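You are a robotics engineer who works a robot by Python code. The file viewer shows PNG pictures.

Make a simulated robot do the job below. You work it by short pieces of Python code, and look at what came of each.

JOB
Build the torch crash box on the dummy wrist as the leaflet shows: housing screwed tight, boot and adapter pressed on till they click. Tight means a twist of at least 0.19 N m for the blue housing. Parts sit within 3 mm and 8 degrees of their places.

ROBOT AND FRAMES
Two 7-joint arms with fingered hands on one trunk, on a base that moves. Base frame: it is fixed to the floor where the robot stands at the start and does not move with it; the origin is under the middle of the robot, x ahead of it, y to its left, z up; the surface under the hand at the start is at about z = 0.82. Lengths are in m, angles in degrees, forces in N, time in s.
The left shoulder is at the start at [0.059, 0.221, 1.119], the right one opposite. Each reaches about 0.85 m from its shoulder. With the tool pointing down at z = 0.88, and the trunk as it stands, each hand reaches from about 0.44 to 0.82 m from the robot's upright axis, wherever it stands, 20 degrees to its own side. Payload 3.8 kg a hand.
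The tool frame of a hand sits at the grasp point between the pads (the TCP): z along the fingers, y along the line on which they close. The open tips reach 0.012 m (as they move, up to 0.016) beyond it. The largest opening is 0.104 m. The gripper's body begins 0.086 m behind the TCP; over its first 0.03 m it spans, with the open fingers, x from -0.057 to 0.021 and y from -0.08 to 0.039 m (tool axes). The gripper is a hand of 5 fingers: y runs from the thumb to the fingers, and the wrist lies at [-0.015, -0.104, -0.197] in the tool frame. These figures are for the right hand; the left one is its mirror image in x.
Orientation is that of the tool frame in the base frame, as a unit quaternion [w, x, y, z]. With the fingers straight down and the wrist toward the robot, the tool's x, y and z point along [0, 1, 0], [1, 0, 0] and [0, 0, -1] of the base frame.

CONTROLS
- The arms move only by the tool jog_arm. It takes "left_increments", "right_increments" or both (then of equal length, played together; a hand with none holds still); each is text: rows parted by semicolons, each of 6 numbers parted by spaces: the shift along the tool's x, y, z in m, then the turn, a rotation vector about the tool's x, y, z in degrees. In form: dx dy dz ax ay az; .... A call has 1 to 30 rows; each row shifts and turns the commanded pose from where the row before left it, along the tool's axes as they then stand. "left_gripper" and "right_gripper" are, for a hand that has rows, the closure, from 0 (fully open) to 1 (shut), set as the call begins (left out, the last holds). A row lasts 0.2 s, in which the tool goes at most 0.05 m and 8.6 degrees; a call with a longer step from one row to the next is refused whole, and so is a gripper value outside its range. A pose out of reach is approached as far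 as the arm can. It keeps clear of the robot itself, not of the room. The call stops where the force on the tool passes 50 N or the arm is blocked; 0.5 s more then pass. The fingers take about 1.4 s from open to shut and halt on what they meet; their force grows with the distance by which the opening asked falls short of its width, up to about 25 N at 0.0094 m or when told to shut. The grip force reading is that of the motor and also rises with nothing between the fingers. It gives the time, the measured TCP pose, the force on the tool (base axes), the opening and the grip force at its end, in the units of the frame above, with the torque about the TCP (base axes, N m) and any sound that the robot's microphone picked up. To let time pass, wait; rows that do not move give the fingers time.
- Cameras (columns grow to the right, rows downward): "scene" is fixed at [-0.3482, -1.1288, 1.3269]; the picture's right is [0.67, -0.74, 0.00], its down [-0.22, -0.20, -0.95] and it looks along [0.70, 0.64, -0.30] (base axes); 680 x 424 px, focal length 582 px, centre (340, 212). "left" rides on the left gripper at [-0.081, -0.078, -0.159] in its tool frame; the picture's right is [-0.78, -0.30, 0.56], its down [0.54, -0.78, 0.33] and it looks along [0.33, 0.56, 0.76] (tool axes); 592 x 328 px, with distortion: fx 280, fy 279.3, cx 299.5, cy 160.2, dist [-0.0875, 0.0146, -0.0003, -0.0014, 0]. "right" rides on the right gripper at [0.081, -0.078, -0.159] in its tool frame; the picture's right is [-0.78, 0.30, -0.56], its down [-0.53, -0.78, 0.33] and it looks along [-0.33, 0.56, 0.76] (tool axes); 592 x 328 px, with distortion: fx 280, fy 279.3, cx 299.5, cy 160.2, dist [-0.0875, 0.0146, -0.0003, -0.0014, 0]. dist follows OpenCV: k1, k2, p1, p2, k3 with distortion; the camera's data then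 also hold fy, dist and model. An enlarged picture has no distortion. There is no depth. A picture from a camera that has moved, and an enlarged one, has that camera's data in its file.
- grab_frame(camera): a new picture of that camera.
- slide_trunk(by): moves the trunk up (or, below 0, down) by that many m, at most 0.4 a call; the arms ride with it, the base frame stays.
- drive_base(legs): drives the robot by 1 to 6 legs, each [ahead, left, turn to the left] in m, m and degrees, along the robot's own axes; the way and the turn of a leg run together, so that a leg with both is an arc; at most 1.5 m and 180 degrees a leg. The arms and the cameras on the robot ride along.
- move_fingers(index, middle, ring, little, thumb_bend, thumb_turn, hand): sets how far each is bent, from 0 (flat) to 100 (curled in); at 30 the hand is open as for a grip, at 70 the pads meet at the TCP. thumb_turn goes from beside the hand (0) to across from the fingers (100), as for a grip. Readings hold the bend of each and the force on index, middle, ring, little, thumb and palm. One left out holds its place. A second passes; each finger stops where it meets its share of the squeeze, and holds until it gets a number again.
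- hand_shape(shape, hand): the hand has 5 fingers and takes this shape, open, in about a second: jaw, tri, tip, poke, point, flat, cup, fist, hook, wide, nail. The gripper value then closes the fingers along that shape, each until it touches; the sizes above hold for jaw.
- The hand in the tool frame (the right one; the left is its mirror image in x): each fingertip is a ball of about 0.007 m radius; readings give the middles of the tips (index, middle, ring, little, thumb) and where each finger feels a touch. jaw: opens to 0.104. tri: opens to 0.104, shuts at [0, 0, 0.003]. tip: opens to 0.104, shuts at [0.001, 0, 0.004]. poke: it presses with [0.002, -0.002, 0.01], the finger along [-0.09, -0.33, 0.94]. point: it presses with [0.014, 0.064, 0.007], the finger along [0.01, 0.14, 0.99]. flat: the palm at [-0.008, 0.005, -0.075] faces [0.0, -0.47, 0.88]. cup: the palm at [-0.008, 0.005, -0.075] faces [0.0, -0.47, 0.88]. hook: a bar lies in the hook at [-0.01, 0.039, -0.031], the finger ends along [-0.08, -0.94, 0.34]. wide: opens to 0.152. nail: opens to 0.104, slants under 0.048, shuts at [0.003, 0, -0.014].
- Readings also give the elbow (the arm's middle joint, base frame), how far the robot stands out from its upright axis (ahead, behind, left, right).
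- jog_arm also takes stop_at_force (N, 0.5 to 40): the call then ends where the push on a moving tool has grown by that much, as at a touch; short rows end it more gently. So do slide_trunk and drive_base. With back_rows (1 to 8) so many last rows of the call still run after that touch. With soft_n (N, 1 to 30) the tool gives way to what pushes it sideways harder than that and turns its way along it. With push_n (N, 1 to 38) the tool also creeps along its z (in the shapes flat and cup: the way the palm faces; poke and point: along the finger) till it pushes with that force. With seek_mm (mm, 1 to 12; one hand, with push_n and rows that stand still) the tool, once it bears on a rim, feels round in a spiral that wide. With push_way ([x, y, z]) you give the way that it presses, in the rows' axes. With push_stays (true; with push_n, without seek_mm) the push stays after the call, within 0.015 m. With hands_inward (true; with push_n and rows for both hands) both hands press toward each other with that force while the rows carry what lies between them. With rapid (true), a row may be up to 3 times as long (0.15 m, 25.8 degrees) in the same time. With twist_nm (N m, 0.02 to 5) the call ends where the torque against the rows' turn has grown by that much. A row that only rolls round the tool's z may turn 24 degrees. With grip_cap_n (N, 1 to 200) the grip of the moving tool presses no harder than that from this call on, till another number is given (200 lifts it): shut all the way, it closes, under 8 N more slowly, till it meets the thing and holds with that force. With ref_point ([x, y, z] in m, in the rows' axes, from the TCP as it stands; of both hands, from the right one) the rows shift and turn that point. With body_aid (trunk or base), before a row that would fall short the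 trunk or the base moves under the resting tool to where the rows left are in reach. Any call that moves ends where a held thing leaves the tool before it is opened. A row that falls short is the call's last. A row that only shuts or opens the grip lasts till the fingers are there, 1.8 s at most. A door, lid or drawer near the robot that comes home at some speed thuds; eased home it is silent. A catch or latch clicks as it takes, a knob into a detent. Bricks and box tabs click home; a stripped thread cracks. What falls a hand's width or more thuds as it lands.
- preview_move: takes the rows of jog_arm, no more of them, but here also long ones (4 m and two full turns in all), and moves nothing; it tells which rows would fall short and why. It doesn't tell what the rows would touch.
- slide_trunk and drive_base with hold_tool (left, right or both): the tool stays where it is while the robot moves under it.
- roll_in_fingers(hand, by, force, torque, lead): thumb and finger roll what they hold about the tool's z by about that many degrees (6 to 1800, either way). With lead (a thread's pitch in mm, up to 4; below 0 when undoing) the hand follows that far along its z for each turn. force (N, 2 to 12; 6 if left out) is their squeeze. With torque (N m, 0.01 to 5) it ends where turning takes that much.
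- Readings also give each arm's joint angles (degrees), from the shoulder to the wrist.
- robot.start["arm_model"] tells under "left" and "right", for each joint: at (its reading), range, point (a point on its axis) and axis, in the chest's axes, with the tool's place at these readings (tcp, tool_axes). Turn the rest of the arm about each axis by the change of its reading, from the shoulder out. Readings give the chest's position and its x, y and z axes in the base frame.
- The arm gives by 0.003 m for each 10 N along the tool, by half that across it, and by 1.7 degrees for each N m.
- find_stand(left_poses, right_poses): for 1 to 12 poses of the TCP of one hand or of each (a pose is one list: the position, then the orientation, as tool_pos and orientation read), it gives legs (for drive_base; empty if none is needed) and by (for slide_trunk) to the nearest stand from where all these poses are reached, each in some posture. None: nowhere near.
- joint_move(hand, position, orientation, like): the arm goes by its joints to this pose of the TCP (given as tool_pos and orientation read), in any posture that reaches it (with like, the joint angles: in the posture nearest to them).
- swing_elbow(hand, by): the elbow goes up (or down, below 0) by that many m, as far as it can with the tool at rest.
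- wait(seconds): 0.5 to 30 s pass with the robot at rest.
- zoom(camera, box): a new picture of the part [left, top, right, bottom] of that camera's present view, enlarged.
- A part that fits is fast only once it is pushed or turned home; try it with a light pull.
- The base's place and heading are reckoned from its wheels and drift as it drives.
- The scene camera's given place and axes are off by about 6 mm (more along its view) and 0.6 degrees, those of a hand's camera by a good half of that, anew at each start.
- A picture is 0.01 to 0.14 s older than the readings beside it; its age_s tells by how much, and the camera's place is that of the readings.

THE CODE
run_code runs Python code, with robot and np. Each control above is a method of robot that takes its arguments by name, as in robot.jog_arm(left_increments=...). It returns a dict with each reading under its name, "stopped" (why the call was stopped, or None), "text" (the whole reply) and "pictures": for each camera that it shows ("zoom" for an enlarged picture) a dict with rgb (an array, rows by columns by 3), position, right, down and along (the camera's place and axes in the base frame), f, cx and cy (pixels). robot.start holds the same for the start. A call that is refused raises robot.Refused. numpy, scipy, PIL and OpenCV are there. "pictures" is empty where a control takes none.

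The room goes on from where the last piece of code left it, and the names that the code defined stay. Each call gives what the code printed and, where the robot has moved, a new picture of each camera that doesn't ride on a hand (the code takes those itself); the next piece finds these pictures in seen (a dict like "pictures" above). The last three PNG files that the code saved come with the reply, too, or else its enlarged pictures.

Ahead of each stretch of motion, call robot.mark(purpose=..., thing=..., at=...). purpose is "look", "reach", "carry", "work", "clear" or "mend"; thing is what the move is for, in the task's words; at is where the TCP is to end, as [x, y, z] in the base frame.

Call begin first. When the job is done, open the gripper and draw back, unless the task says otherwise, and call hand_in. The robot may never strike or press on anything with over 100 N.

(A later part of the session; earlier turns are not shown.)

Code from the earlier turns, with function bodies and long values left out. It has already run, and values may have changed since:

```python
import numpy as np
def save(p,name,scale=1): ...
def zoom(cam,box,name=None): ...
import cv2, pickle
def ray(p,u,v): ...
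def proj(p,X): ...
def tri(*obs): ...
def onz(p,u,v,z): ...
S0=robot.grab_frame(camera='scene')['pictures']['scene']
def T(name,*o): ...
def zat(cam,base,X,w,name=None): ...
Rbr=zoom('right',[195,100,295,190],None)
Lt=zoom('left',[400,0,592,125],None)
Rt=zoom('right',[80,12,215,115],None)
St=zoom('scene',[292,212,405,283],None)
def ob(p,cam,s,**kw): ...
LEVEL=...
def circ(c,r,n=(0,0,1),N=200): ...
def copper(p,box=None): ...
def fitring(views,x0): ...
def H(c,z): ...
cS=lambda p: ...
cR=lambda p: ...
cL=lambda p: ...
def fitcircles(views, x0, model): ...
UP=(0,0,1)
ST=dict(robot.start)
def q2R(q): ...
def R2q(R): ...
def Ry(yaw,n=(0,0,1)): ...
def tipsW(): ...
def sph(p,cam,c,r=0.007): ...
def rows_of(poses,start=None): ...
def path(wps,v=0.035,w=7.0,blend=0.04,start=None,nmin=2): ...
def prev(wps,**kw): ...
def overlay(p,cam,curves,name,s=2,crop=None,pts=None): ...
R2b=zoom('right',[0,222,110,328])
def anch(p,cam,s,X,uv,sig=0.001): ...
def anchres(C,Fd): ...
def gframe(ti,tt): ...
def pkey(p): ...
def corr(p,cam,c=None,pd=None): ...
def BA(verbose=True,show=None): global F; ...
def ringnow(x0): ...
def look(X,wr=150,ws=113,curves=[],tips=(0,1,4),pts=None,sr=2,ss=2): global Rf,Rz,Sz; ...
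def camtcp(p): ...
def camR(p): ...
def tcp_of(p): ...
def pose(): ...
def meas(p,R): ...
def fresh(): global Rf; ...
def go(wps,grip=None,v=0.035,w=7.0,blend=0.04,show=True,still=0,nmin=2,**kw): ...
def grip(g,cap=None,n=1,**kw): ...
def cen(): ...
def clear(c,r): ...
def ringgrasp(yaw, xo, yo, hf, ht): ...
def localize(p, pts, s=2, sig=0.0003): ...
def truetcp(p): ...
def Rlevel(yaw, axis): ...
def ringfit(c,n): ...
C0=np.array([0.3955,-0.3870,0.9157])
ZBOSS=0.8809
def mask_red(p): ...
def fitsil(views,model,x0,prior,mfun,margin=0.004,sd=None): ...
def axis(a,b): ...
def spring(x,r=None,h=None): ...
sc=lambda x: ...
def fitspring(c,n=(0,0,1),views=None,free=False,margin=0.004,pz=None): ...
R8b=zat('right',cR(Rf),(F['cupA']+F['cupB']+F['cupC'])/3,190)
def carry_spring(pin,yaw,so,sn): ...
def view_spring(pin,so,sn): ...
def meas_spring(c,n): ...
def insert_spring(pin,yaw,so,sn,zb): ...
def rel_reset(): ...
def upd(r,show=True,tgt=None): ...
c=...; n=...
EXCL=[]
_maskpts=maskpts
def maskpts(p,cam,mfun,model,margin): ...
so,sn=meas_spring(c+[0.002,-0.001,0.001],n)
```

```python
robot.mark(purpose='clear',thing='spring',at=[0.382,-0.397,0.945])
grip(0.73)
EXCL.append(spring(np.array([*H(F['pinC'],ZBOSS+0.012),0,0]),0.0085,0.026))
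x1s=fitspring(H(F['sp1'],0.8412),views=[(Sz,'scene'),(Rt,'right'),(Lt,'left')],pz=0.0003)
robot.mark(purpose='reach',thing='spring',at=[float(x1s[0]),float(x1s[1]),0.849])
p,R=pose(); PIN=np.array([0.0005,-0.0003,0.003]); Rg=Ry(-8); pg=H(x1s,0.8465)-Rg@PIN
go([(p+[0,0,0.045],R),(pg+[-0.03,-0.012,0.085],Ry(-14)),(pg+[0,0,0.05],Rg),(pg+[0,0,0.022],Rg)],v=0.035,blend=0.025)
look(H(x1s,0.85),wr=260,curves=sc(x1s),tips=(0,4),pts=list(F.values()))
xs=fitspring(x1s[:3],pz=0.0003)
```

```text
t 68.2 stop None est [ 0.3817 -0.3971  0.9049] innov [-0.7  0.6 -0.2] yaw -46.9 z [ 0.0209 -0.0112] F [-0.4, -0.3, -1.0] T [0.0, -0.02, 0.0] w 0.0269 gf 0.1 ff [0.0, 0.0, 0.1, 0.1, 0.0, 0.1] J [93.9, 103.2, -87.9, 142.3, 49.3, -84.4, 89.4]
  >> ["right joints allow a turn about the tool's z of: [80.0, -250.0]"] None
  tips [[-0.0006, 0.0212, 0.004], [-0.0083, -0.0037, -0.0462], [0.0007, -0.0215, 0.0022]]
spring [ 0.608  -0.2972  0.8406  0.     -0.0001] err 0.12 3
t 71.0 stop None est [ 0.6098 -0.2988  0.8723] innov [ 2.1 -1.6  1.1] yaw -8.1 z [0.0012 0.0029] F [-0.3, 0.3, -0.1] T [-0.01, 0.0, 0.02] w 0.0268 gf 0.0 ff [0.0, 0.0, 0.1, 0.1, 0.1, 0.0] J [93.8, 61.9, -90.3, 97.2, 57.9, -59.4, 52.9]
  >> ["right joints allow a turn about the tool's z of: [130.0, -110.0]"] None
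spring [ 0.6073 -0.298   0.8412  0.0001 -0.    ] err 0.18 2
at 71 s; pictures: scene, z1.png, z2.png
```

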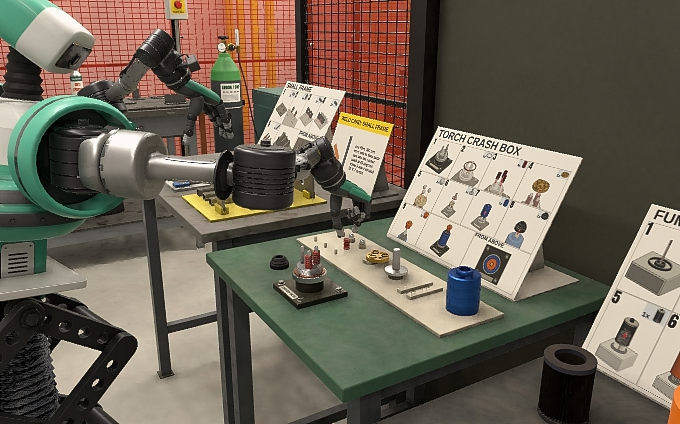

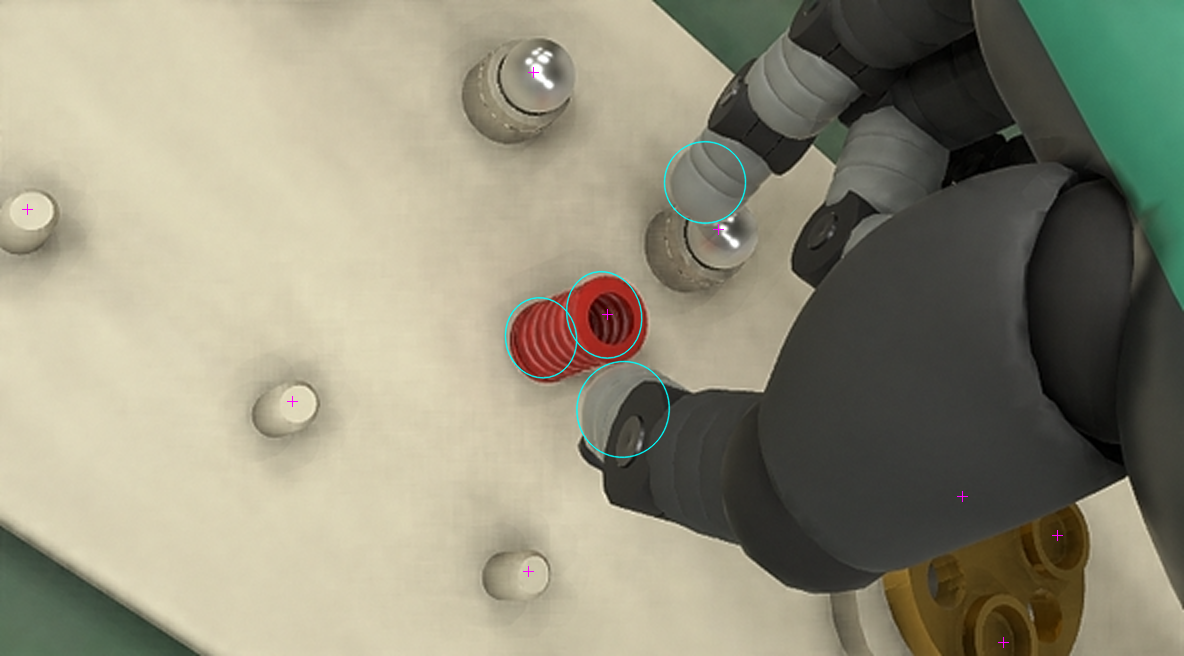

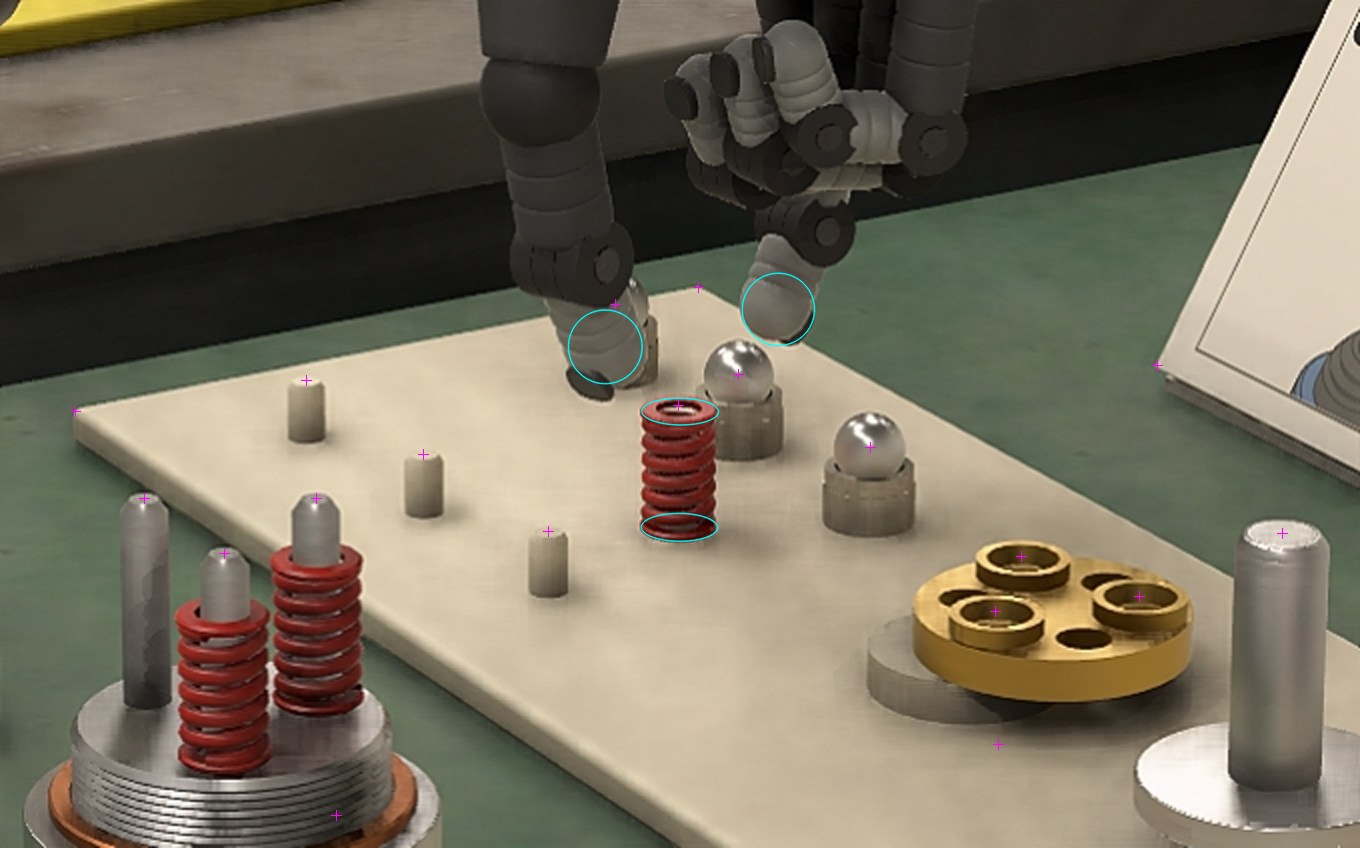

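```python
R9=Rf; R9a=Rz
ob(R9a,'right',2,peg1=(31,210),peg2=(297,403),peg3=(533,574),ball2=(538,76),ball3=(722,235),sp1=(611,318))
R9b=zat('right',cR(Rf),np.array([0.85,-0.28,0.845]),100)
BA(show=['ball1','ball2','ball3','sp1','pinA','cupA'])
xs=fitspring(x1s[:3],pz=0.0003); rel_reset()
pg=H(xs,0.8465)-Rg@PIN
go([(pg+[0,0,0.014],Rg),(pg,Rg)],v=0.01,blend=0.003)
look(H(xs,0.846),wr=170,curves=sc(xs),tips=(0,4))
x=fitspring(xs[:3],pz=0.0003); p,R=tcp_of(Rz); o=R.T@(H(x,0.8465)-p); print('in tool',o)
save(R9b,'z3.png',1.5)
```

```text
cost 45.1 356
scene [2.2 2.8 2.5] [-0.11  0.59  0.05] sd [2.  1.9 1.9]
right [ 1.  -0.5 -4. ] [0.04 0.1  0.13] sd [0.7 0.6 0.7]
 pose [ 3261 -3663 12368] [0.2 0.3 0. ] [ 0.1   0.05 -0.05]
 pose [ 3505 -1173 12398] [ 0.   0.1 -0. ] [ 0.03 -0.03 -0.04]
 pose [ 3625 -2909 11010] [ 0.2 -0.3  0.1] [-0.06 -0.12 -0.05]
 pose [ 4612 -2954 10844] [-0.1 -1.2  0.4] [0.   0.07 0.02]
 pose [ 5437 -2084 10316] [ 0.   0.3 -0.1] [ 0.   -0.01  0.05]
 pose [ 6133 -4222  9851] [ 0.1 -0.2  0.3] [-0.03 -0.04  0.02]
 pose [ 6183 -4126 10652] [-0.8  0.6 -0.8] [ 0.05  0.02 -0.03]
 pose [ 6512 -4608 10661] [-0.5  0.   0.1] [ 0.01  0.03 -0.  ]
 pose [ 6899 -5213  9989] [ 0.1 -0.  -0.1] [-0. -0. -0.]
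 pose [ 6942 -5177  9954] [ 0.4  0.  -0.2] [-0.   -0.01  0.  ]
ball1 [ 0.6643 -0.2305  0.8437] [0.8 0.7 0.8]
ball2 [ 0.6498 -0.2763  0.8437] [0.7 0.6 0.8]
ball3 [ 0.6355 -0.3222  0.8437] [0.7 0.5 0.7]
cupA [ 0.6013 -0.3869  0.8485] [0.7 0.6 0.7]
pinA [ 0.3919 -0.3716  0.9157] [0.4 0.5 0.6]
sp1 [ 0.6075 -0.2975  0.854 ] [0.6 0.5 0.7]
[('left', 'ball1', array([-0.25,  0.62])), ('left', 'trayB', array([-0.12, -1.01])), ('right', 'peg3', array([ 0.51, -0.32])), ('right', 'boltF', array([-0.52, -0.23])), ('right', 'cupA', array([ 0.52, -0.14]))]
spring [ 0.6075 -0.2978  0.841   0.     -0.    ] err 0.12 2
t 72.5 stop None est [ 0.6068 -0.2978  0.8469] innov [-1.3  0.7 -3.6] yaw -8.1 z [0.0012 0.0029] F [-0.4, -0.4, -0.3] T [0.01, 0.0, -0.02] w 0.0268 gf 0.1 ff [0.0, 0.0, 0.0, 0.0, 0.0, 0.1] J [91.0, 61.8, -91.0, 97.3, 55.0, -57.1, 55.1]
  >> ["right joints allow a turn about the tool's z of: [130.0, -110.0]"] None
spring [ 0.608  -0.2978  0.8411  0.0001 -0.0002] err 0.31 2
in tool [-0.0014  0.0016  0.0019]
at 72 s; pictures: scene, z1.png, z2.png, z3.png
```

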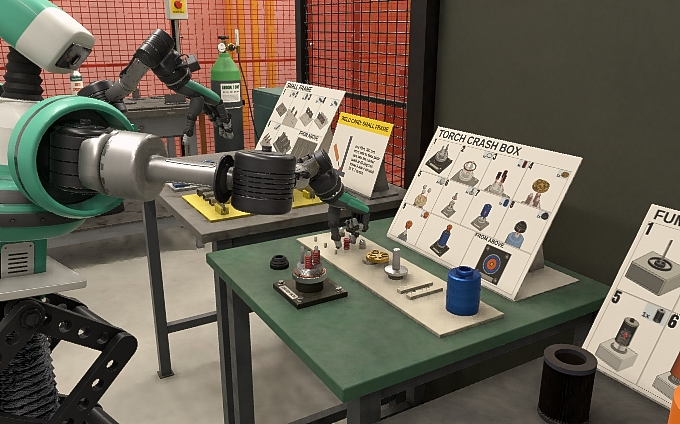

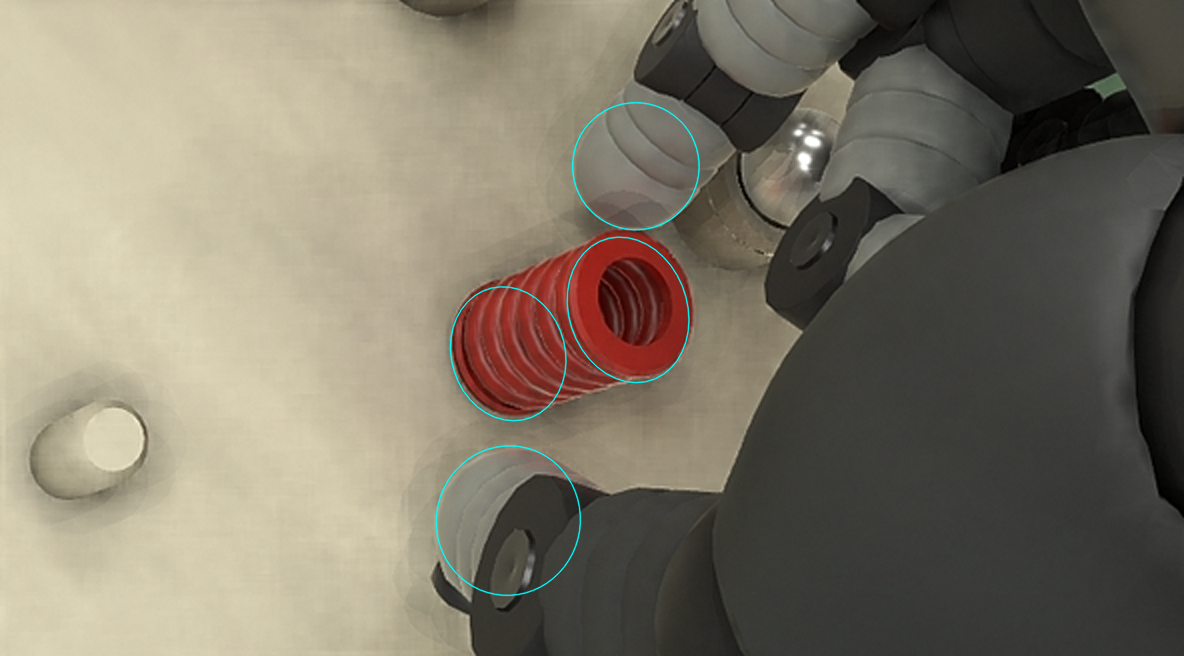

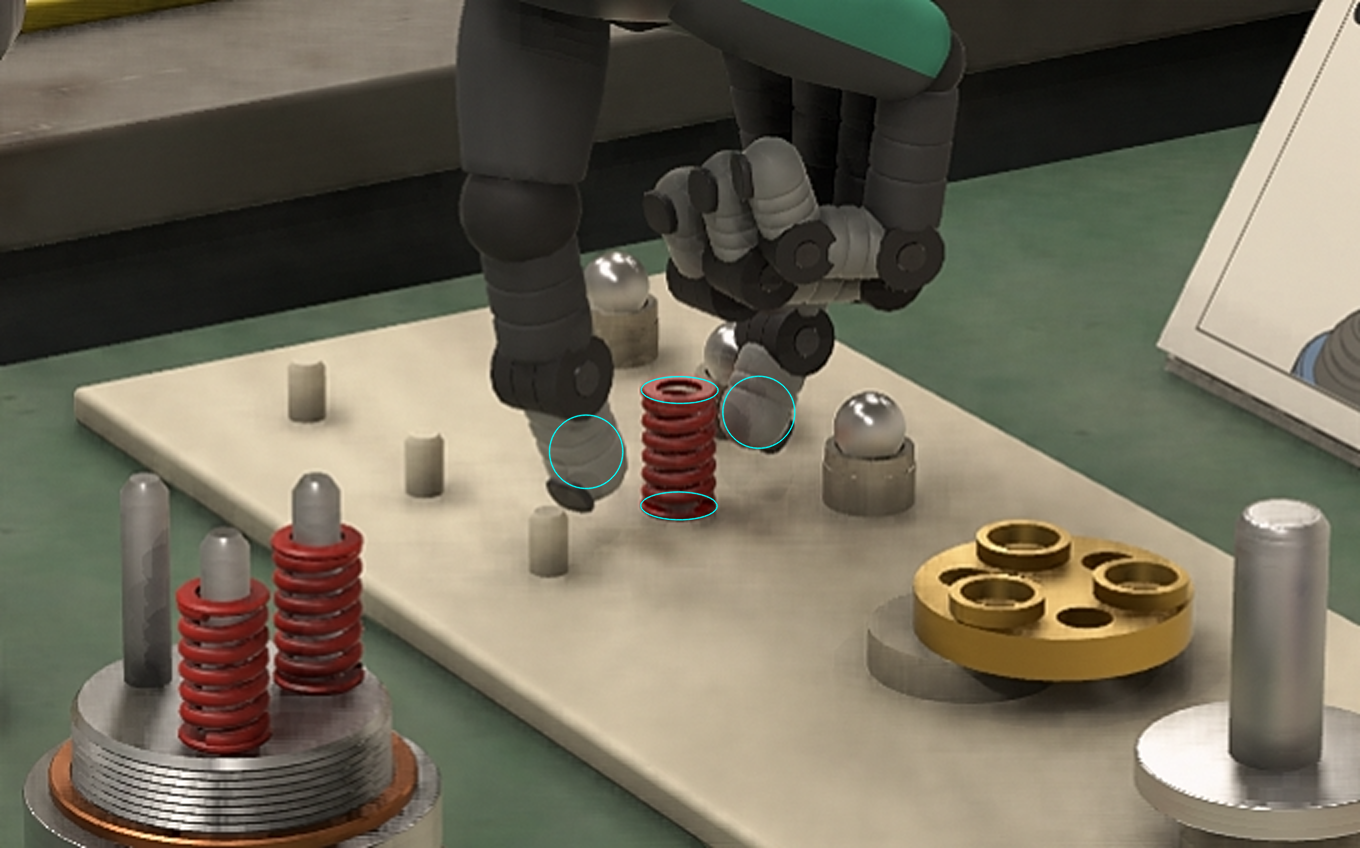

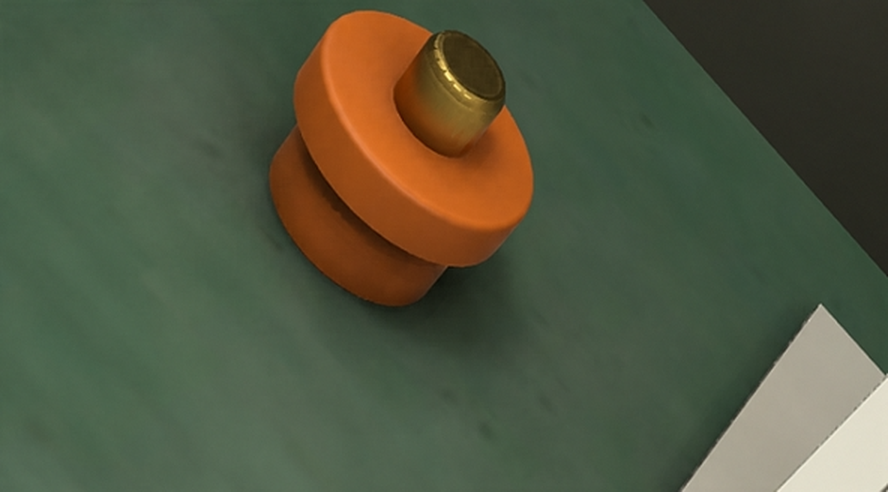

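```python
p,R=pose()
go([(p+R@np.array([-0.0016,0.0016,-0.001]),R)],grip=0.77)
grip(1.0,cap=5)
if min(ST['right_finger forces'][0],ST['right_finger forces'][4])>2:
    so=np.array([0.0007,-0.0003,0.007]); sn=np.array([0,0.02,-1.])
    carry_spring('pinA',13,so,sn); c,n=view_spring('pinA',so,sn)
```

```text
t 73.2 stop None est [ 0.6075 -0.2988  0.8477] innov [-1.8  0.6 -2.4] yaw -8.2 z [-0.0001  0.0038] F [0.1, -1.0, 0.2] T [0.02, -0.02, 0.01] w 0.0237 gf 0.1 ff [0.0, 0.0, 0.1, 0.0, 0.1, 0.1] J [90.9, 61.9, -91.0, 97.4, 55.0, -57.0, 55.1]
  >> ["right joints allow a turn about the tool's z of: [130.0, -110.0]"] None
t 74.4 stop None est [ 0.6071 -0.2985  0.8474] innov [-1.1 -0.1 -1.9] yaw -8.2 z [-0.0003  0.0041] F [1.0, -0.3, 0.5] T [0.0, 0.01, -0.01] w 0.0106 gf 5.2 ff [4.8, 0.0, 0.0, 0.0, 4.8, 0.0] J [90.9, 62.0, -91.0, 97.4, 55.0, -57.0, 55.1]
  >> ["right joints allow a turn about the tool's z of: [130.0, -110.0]"] [[0.0, 0.0083, 0.0043], None, None, None, [0.0019, -0.0054, 0.0032]]
  tips [[0.0008, 0.0133, 0.0047], [-0.0086, -0.0037, -0.0492], [-0.0001, -0.0121, 0.0033]]
t 77.2 stop None est [ 0.3914 -0.3735  0.9384] innov [-1.2 -1.8 -0.3] yaw 13.2 z [0.0177 0.0027] F [0.9, 0.9, -0.9] T [-0.02, -0.02, 0.0] w 0.0065 gf 5.2 ff [5.5, 0.0, 0.0, 0.0, 5.5, 0.0] J [101.0, 113.0, -87.3, 133.9, 86.2, -55.4, 9.6]
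  >> ["right joints allow a turn about the tool's z of: [90.0, -190.0]"] [[0.0001, 0.0073, 0.0036], None, None, None, [0.0013, -0.0054, 0.0037]]
at 77 s; pictures: scene, z1.png, z2.png
```

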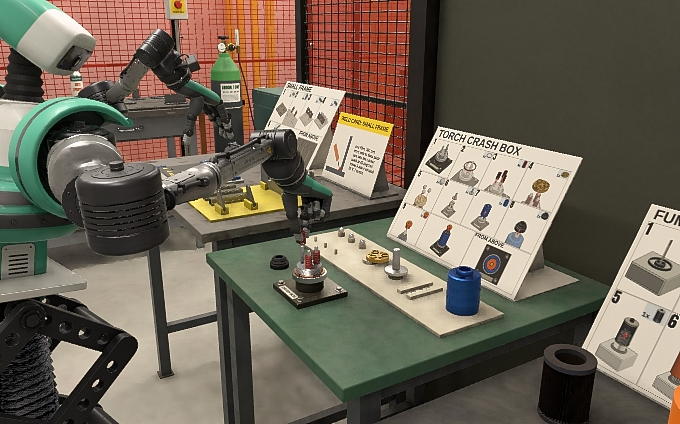

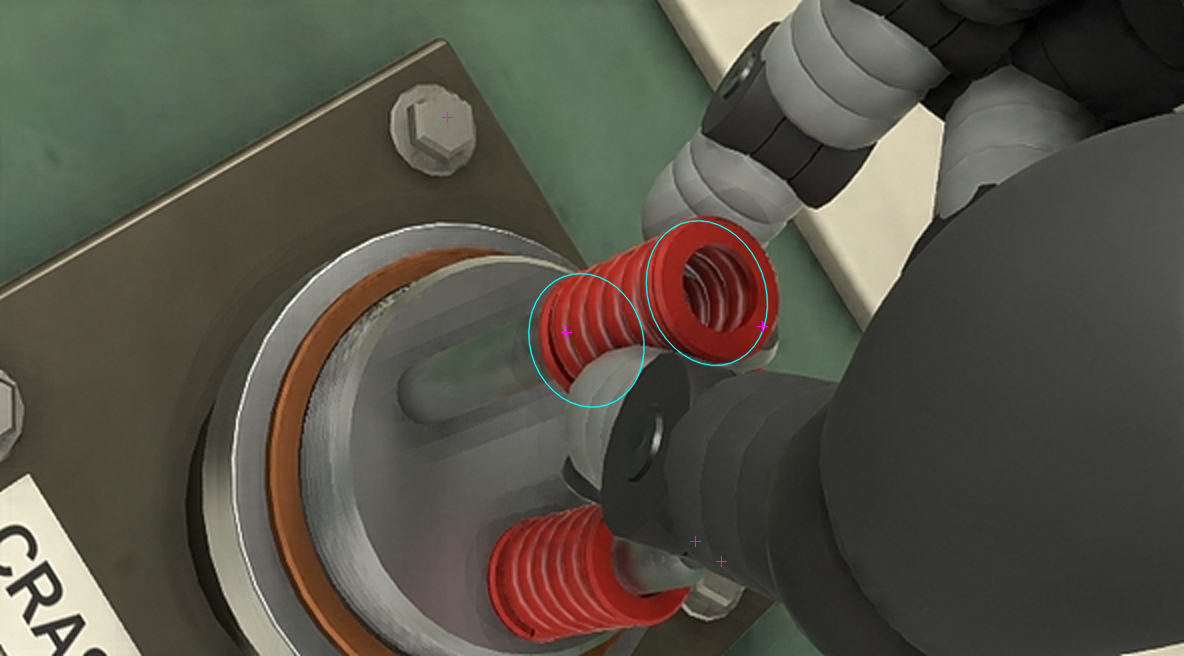

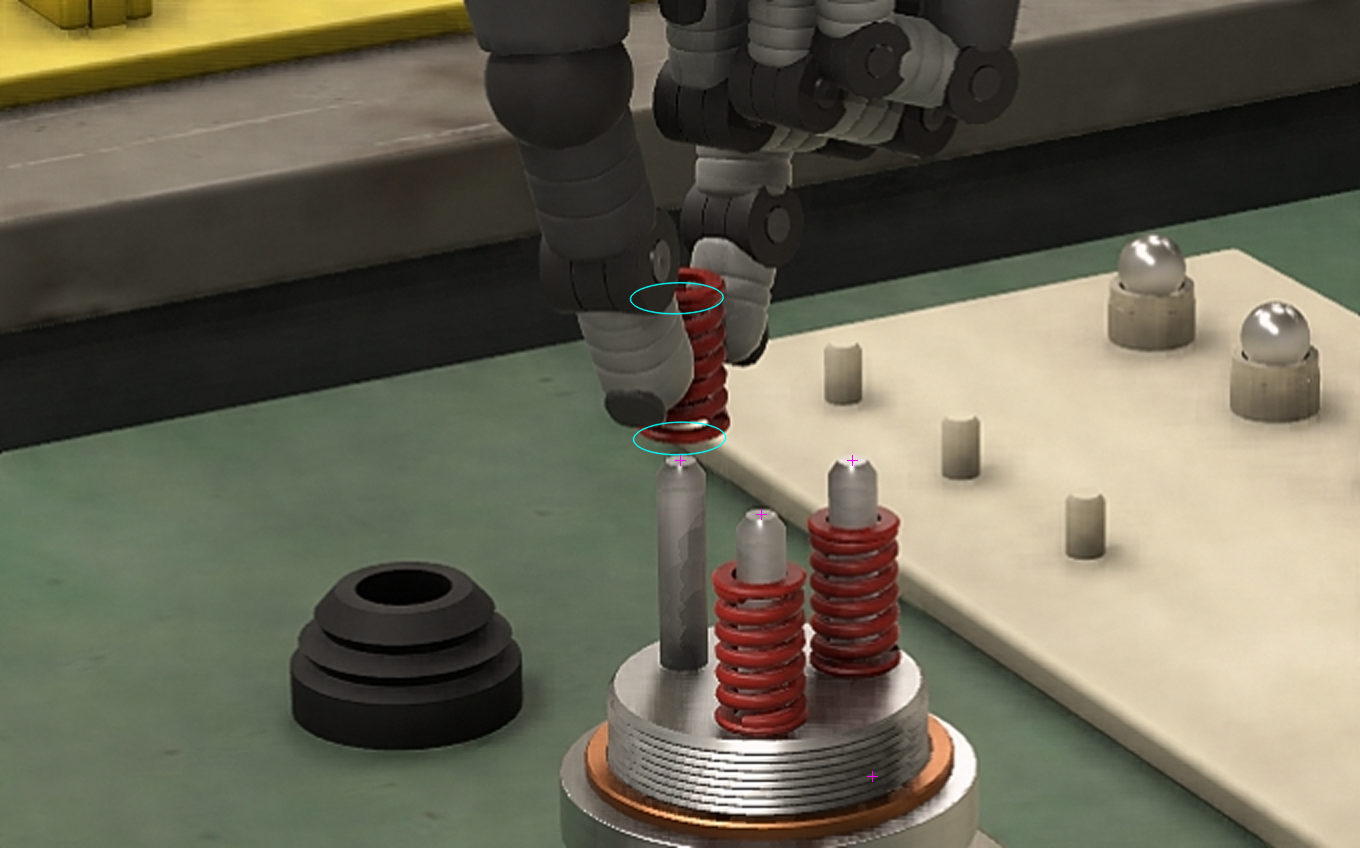

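```python
EXCL[:]=EXCL[1:]
print(localize(Rz,dict(boltF=(443,125),labA=(28,474))))
so,sn=meas_spring(c+[0.001,0,0.0015],n)
```

```text
[ 0.0006  0.0003  0.0008  0.0001 -0.0008  0.0006]
spring [ 0.3918 -0.3725  0.934   0.0063 -0.0145] err 0.18 2
bottom [ 0.3917 -0.3724  0.9221] tcp [ 0.3911 -0.3726  0.9408] est [ 0.3911 -0.3732  0.9391] in tool [-0.0001  0.0005  0.0068] [-0.0194  0.021  -0.9996]
at 77 s; pictures: z1.png, z2.png
```

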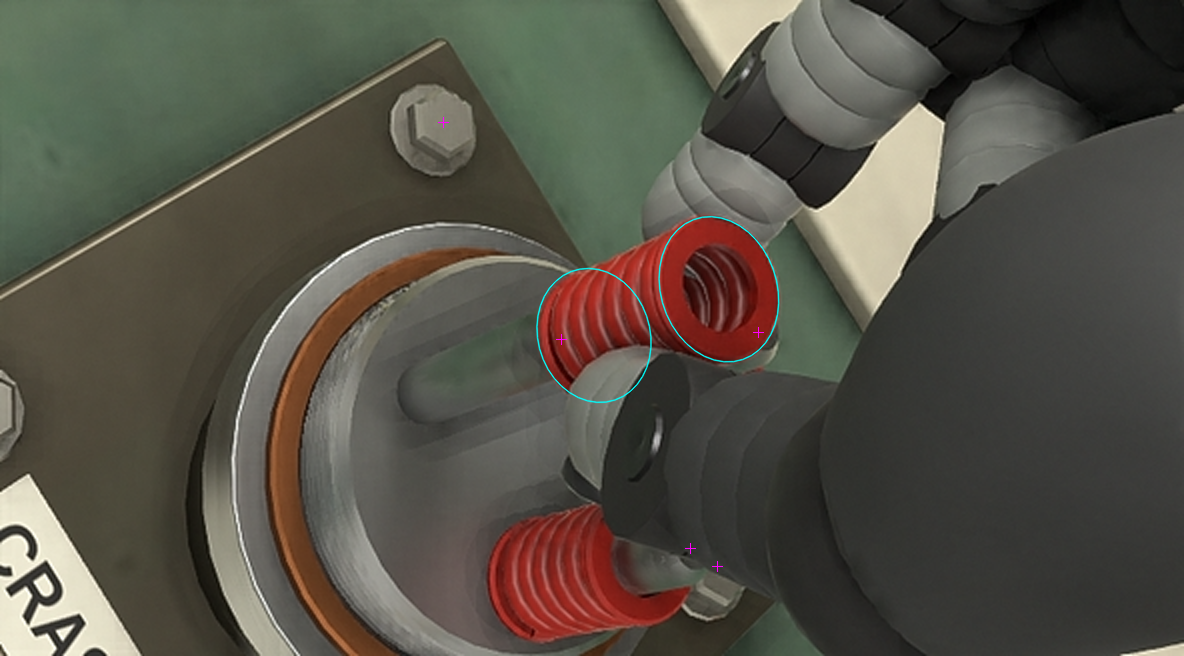

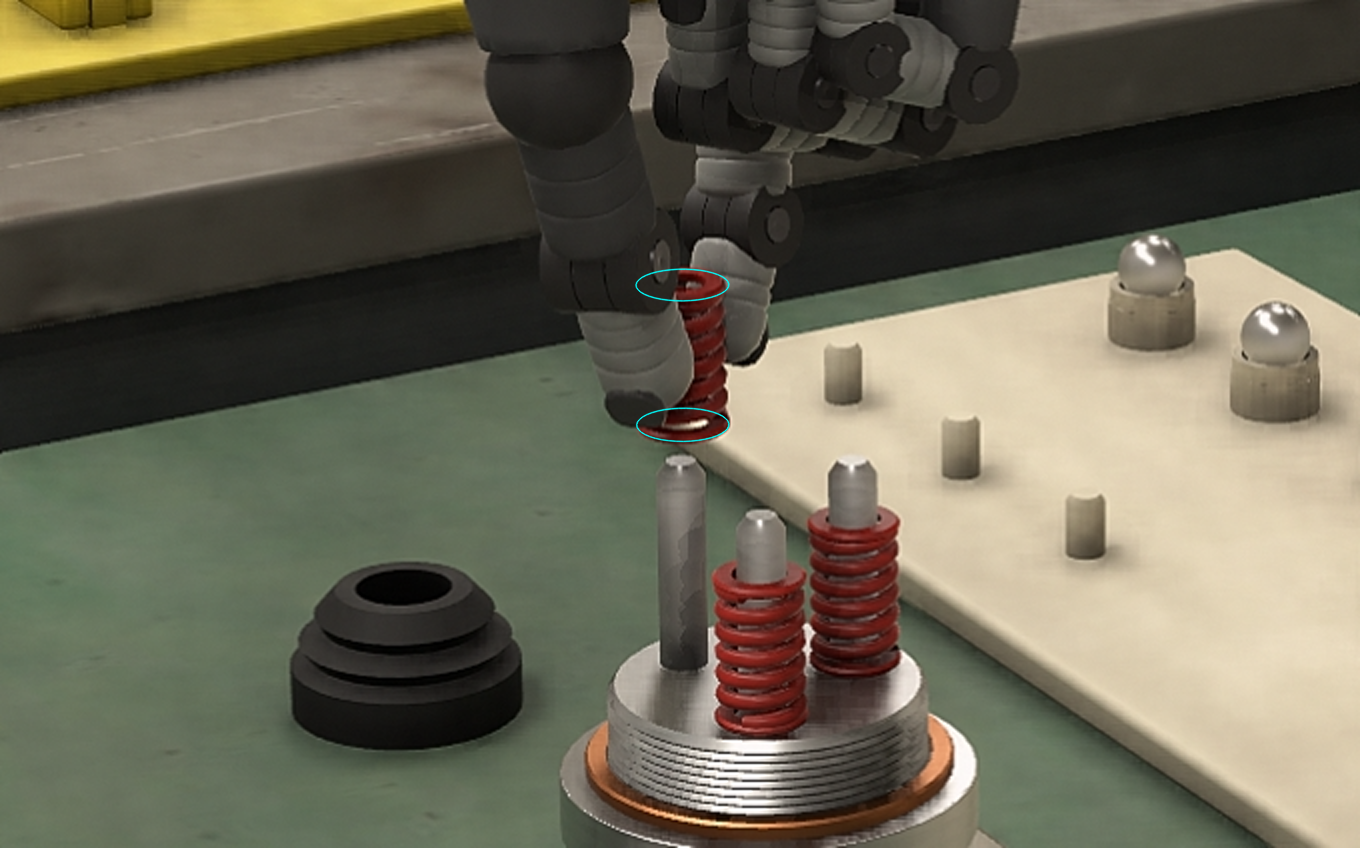

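```python
insert_spring('pinA',13,so,sn,ZBOSS+0.007)
look(H(F['pinA'],0.90),wr=170,tips=())
overlay(R8b,'right',[],'z3.png',pts=list(F.values()));
```

```text
t 79.9 stop None est [ 0.3923 -0.3725  0.9051] innov [ 1.3 -1.3 -2.2] yaw 13.1 z [ 0.0152 -0.0093] F [-0.5, 0.9, 0.4] T [0.0, -0.01, -0.01] w 0.0058 gf 4.9 ff [5.5, 0.0, 0.1, 0.0, 6.1, 0.0] J [97.5, 112.3, -91.1, 133.9, 80.6, -49.8, 11.3]
  >> ["right joints allow a turn about the tool's z of: [140.0, -190.0]"] [[0.0003, 0.0062, 0.0039], None, None, None, [0.0009, -0.0073, 0.0038]]
at 80 s; pictures: scene, z1.png, z2.png, z3.png
```

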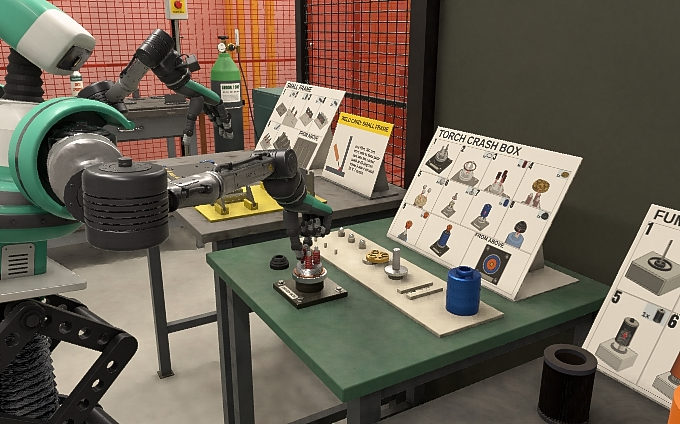

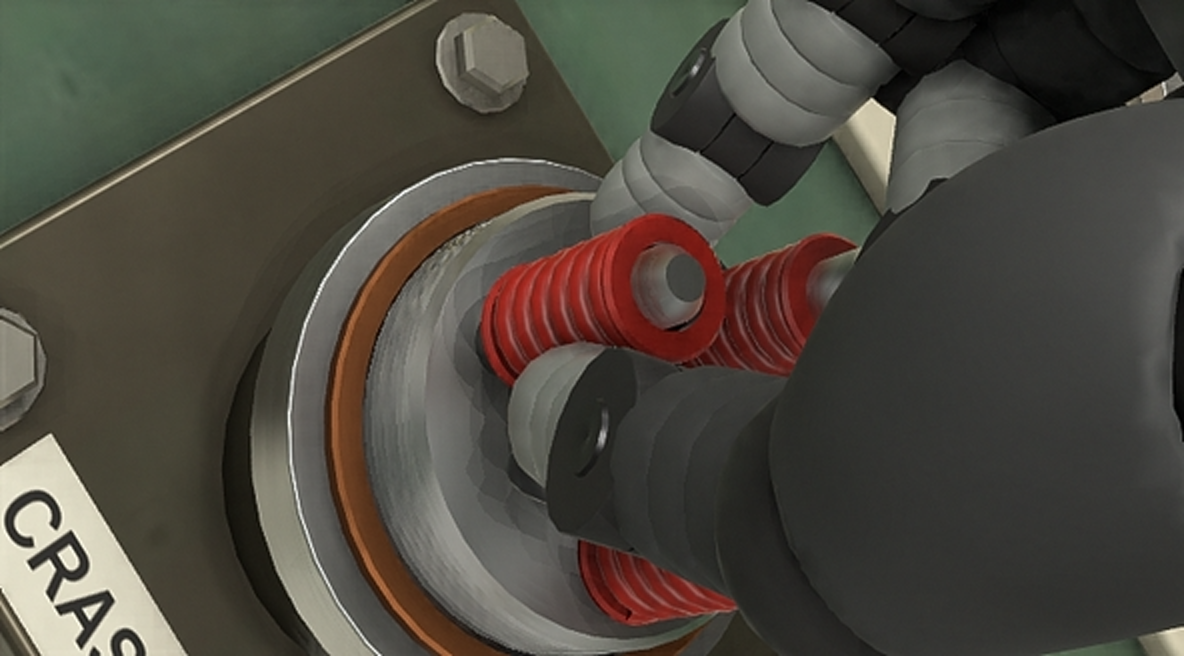

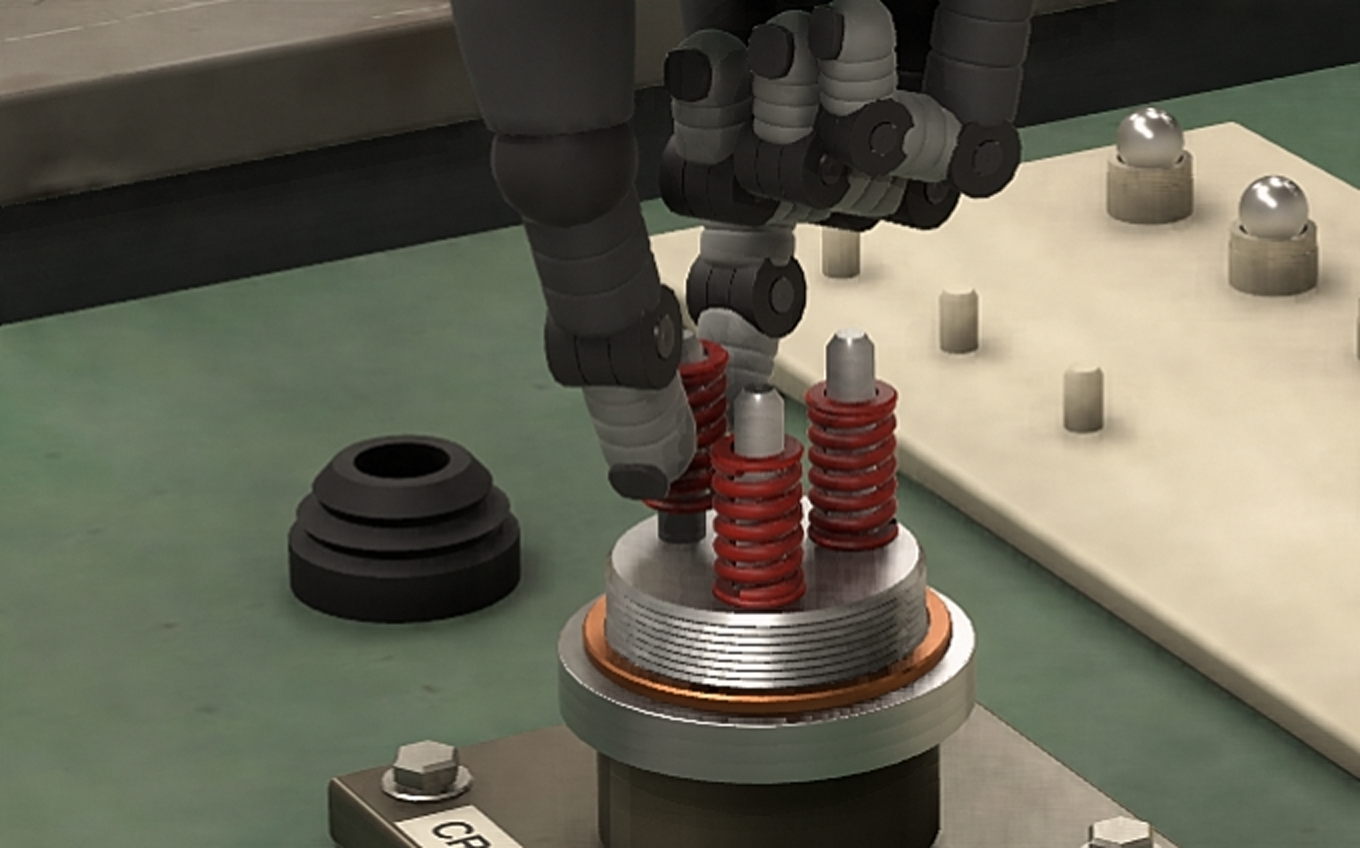

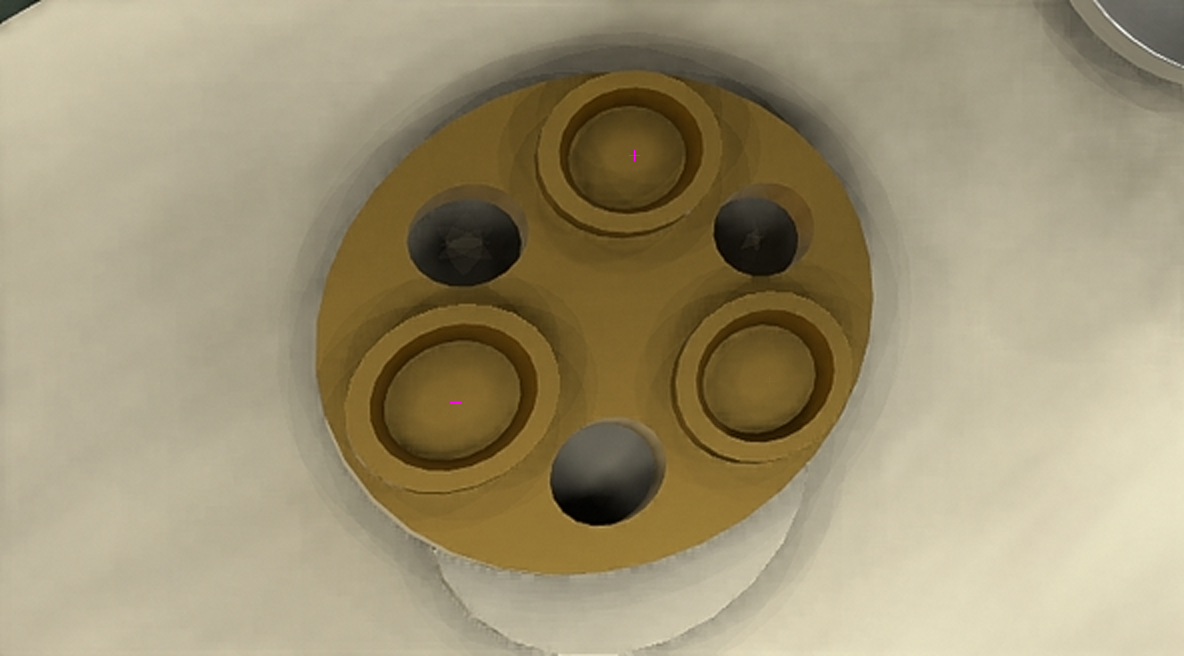

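```python
ob(R8b,'right',2,cupA=(453,397),cupB=(631,150),cupC=(766,376),holeAB=(468,235),holeBC=(763,229),holeCA=(608,472))
ob(St,'scene',2,holeBC=(1060,547)); ob(R2b,'right',2,holeAB=(85,190),holeBC=(380,327)); ob(Rbr,'right',2,holeAB=(524,143),holeBC=(531,249),holeCA=(426,179))
LEVEL.append(['holeAB','holeBC','holeCA'])
BA(show=['cupA','cupB','cupC','holeAB','holeBC','holeCA'])
cb=(F['cupA']+F['cupB']+F['cupC']+F['holeAB']+F['holeBC']+F['holeCA'])/6
for k in ['cupA','cupB','cupC','holeAB','holeBC','holeCA']: d=F[k]-cb; print(k,round(np.hypot(d[0],d[1])*1000,1),round(np.degrees(np.arctan2(d[1],d[0])),1))
x,e=fitcircles([(R8b,'right',2,{0:[(317,340),(340,240),(400,160),(480,102),(720,82),(800,130),(855,205),(873,290),(790,480),(700,540),(600,571),(520,570),(440,547)],2:[(440,575),(480,622),(550,652),(660,645),(740,600),(790,535),(805,475)],3:[(408,240),(468,184),(527,230),(465,286)],4:[(370,410),(460,324),(537,385),(450,470)],5:[(345,410),(460,304),(561,385),(440,492)]}),
 (St,'scene',2,{0:[(890,520),(920,490),(1100,470),(1130,557),(1030,571),(930,556)],1:[(930,592),(1030,610),(1120,598),(1160,575)],2:[(846,565),(880,590),(868,540)]})],
 np.array([cb[0],cb[1],.0245,.845,.838,.584,-.382,.018,.0048,.0065,.008]),
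 lambda x:[((x[0],x[1],x[3]),x[2],UP),((x[0],x[1],x[4]),x[2],UP),((x[5],x[6],x[4]),x[7],UP),(F['holeAB'],x[8],UP),(F['cupA'],x[9],UP),(F['cupA'],x[10],UP)])
print(x,e); BR=x
for k in ['pinA','pinB','pinC']: d=F[k]-cen(); print(k,round(np.hypot(d[0],d[1])*1000,1),round(np.degrees(np.arctan2(d[1],d[0])),1))
overlay(St,'scene',[circ((x[0],x[1],x[3]),x[2]),circ((x[0],x[1],x[4]),x[2]),circ((x[5],x[6],x[4]),x[7])],'z1.png',crop=(780,400,1300,700));
```

```text
cost 46.7 389
scene [2.2 2.9 2.7] [-0.1   0.59  0.05] sd [2.  1.9 1.8]
right [ 1.1 -0.4 -4. ] [0.03 0.11 0.14] sd [0.7 0.6 0.7]
 pose [ 3261 -3663 12368] [0.2 0.3 0. ] [ 0.1   0.04 -0.04]
 pose [ 3505 -1173 12398] [ 0.   0.1 -0. ] [ 0.03 -0.03 -0.04]
 pose [ 3625 -2909 11010] [ 0.2 -0.3  0.1] [-0.06 -0.13 -0.05]
 pose [ 4612 -2954 10844] [-0.1 -1.3  0.4] [0.   0.07 0.02]
 pose [ 5437 -2084 10316] [ 0.   0.2 -0. ] [-0.   -0.01  0.06]
 pose [ 5999 -3702 10300] [-0.3  0.2 -0. ] [0.   0.01 0.03]
 pose [ 6133 -4222  9851] [ 0.1 -0.2  0.2] [-0.03 -0.04  0.02]
 pose [ 6183 -4126 10652] [-0.7  0.6 -0.7] [ 0.05  0.01 -0.06]
 pose [ 6512 -4608 10661] [-0.4  0.   0.1] [ 0.01  0.03 -0.  ]
 pose [ 6899 -5213  9989] [ 0.1 -0.1 -0.1] [-0.01 -0.   -0.01]
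 pose [ 6942 -5177  9954] [ 0.4 -0.  -0.2] [-0.   -0.01  0.  ]
cupA [ 0.6014 -0.387   0.8485] [0.5 0.5 0.7]
cupB [ 0.6007 -0.4147  0.8483] [0.5 0.4 0.6]
cupC [ 0.577  -0.4003  0.8485] [0.4 0.4 0.6]
holeAB [ 0.6089 -0.4012  0.8449] [0.5 0.4 0.7]
holeBC [ 0.5849 -0.4145  0.845 ] [0.4 0.4 0.6]
holeCA [ 0.5853 -0.3868  0.845 ] [0.5 0.4 0.7]
[('left', 'ball1', array([-0.25,  0.61])), ('left', 'trayB', array([-0.11, -1.03])), ('right', 'peg3', array([ 0.52, -0.33])), ('right', 'boltF', array([-0.52, -0.22])), ('right', 'cupA', array([ 0.62, -0.15]))]
cupA 16.0 58.7
cupB 15.9 -61.1
cupC 16.1 178.5
holeAB 15.9 -1.6
holeBC 16.0 -120.8
holeCA 16.0 118.9
[ 0.593  -0.4011  0.0255  0.8445  0.8367  0.5829 -0.3887  0.0181  0.0051  0.0067  0.0086] 0.4406487707829019
pinA 15.9 102.8
pinB 16.0 -17.3
pinC 16.0 -137.4
at 80 s; pictures: z1.png
```

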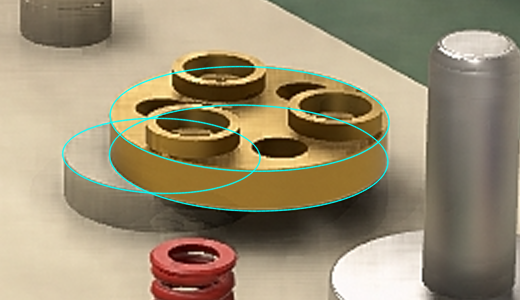

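```python
robot.mark(purpose='clear',thing='spring',at=[0.392,-0.372,0.95])
grip(0.75)
PB=np.array([0.5930,-0.4008,0.8408])
robot.mark(purpose='reach',thing='brass plate',at=[0.593,-0.401,0.845])
p,R=pose(); Rg=Ry(10)
go([(p+[0,0,0.045],R),(PB+[-0.04,0.006,0.10],Rg),(PB+[0,0,0.07],Rg)],v=0.035,blend=0.03)
upd(robot.hand_shape(shape='tri',hand='right'))
go([(PB+[0,0,0.026],Rg)],grip=0.37,v=0.02,grip_cap_n=8)
def plate(x): 
    n=axis(x[3],x[4]); return np.vstack([circ(x[:3]+n*0.004,0.0253,n,60),circ(x[:3]-n*0.004,0.0253,n,60)])
pc=lambda x:[plate(x)[:60],plate(x)[60:]]
look(PB+[0,0,0.008],wr=260,curves=pc(np.array([*PB,0,0])),pts=list(F.values()))
Sb=zat('scene',cS(S0),H(C0,0.89),113); save(Sb,'z3.png',1.2)
```

```text
t 81.5 stop None est [ 0.3929 -0.3725  0.9053] innov [ 0.  -0.9 -1.3] yaw 13.1 z [ 0.0155 -0.0093] F [-0.4, -0.1, 0.0] T [0.02, 0.0, 0.01] w 0.0257 gf 0.1 ff [0.1, 0.0, 0.1, 0.0, 0.0, 0.1] J [97.5, 112.3, -91.1, 133.9, 80.6, -49.8, 11.3]
  >> ["right joints allow a turn about the tool's z of: [140.0, -190.0]"] None
  tips [[-0.0001, 0.0213, 0.0044], [-0.0089, -0.0056, -0.0495], [0.0007, -0.0212, 0.0041]]
t 84.0 stop None est [ 0.594  -0.4022  0.9104] innov [ 1.5 -2.  -0.6] yaw 10.0 z [-0.002  -0.0002] F [0.4, 0.0, 0.4] T [0.0, -0.03, 0.05] w 0.0253 gf 0.0 ff [0.1, 0.0, 0.1, 0.1, 0.1, 0.0] J [95.3, 73.4, -86.7, 88.5, 84.8, -52.3, 6.3]
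  >> ["right joints allow a turn about the tool's z of: [150.0, -80.0]"] None
t 84.9 stop None est [ 0.5944 -0.4024  0.9103] innov [ 0.  -0.4 -0.1] yaw 10.0 z [-0.0011 -0.0018] F [0.0, -0.6, -0.7] T [0.01, -0.02, 0.0] w 0.0941 gf 0.0 ff [0.0, 0.0, 0.0, 0.1, 0.0, 0.0] J [95.3, 73.5, -86.7, 88.7, 84.7, -52.1, 6.4]
  (pose estimate reset) [-1.3  3.7 -0.8]
t 86.4 stop None est [ 0.5917 -0.3971  0.866 ] innov [-1.3  3.7 -0.8] yaw 10.0 z [ 0.0002 -0.0028] F [0.5, -0.2, 0.9] T [0.0, 0.0, 0.02] w 0.0665 gf 0.0 ff [0.1, 0.1, 0.0, 0.0, 0.0, 0.0] J [95.8, 73.4, -93.8, 89.5, 83.5, -45.5, 8.6]
  >> ["right joints allow a turn about the tool's z of: [150.0, -80.0]"] None
at 86 s; pictures: scene, z1.png, z2.png, z3.png
```

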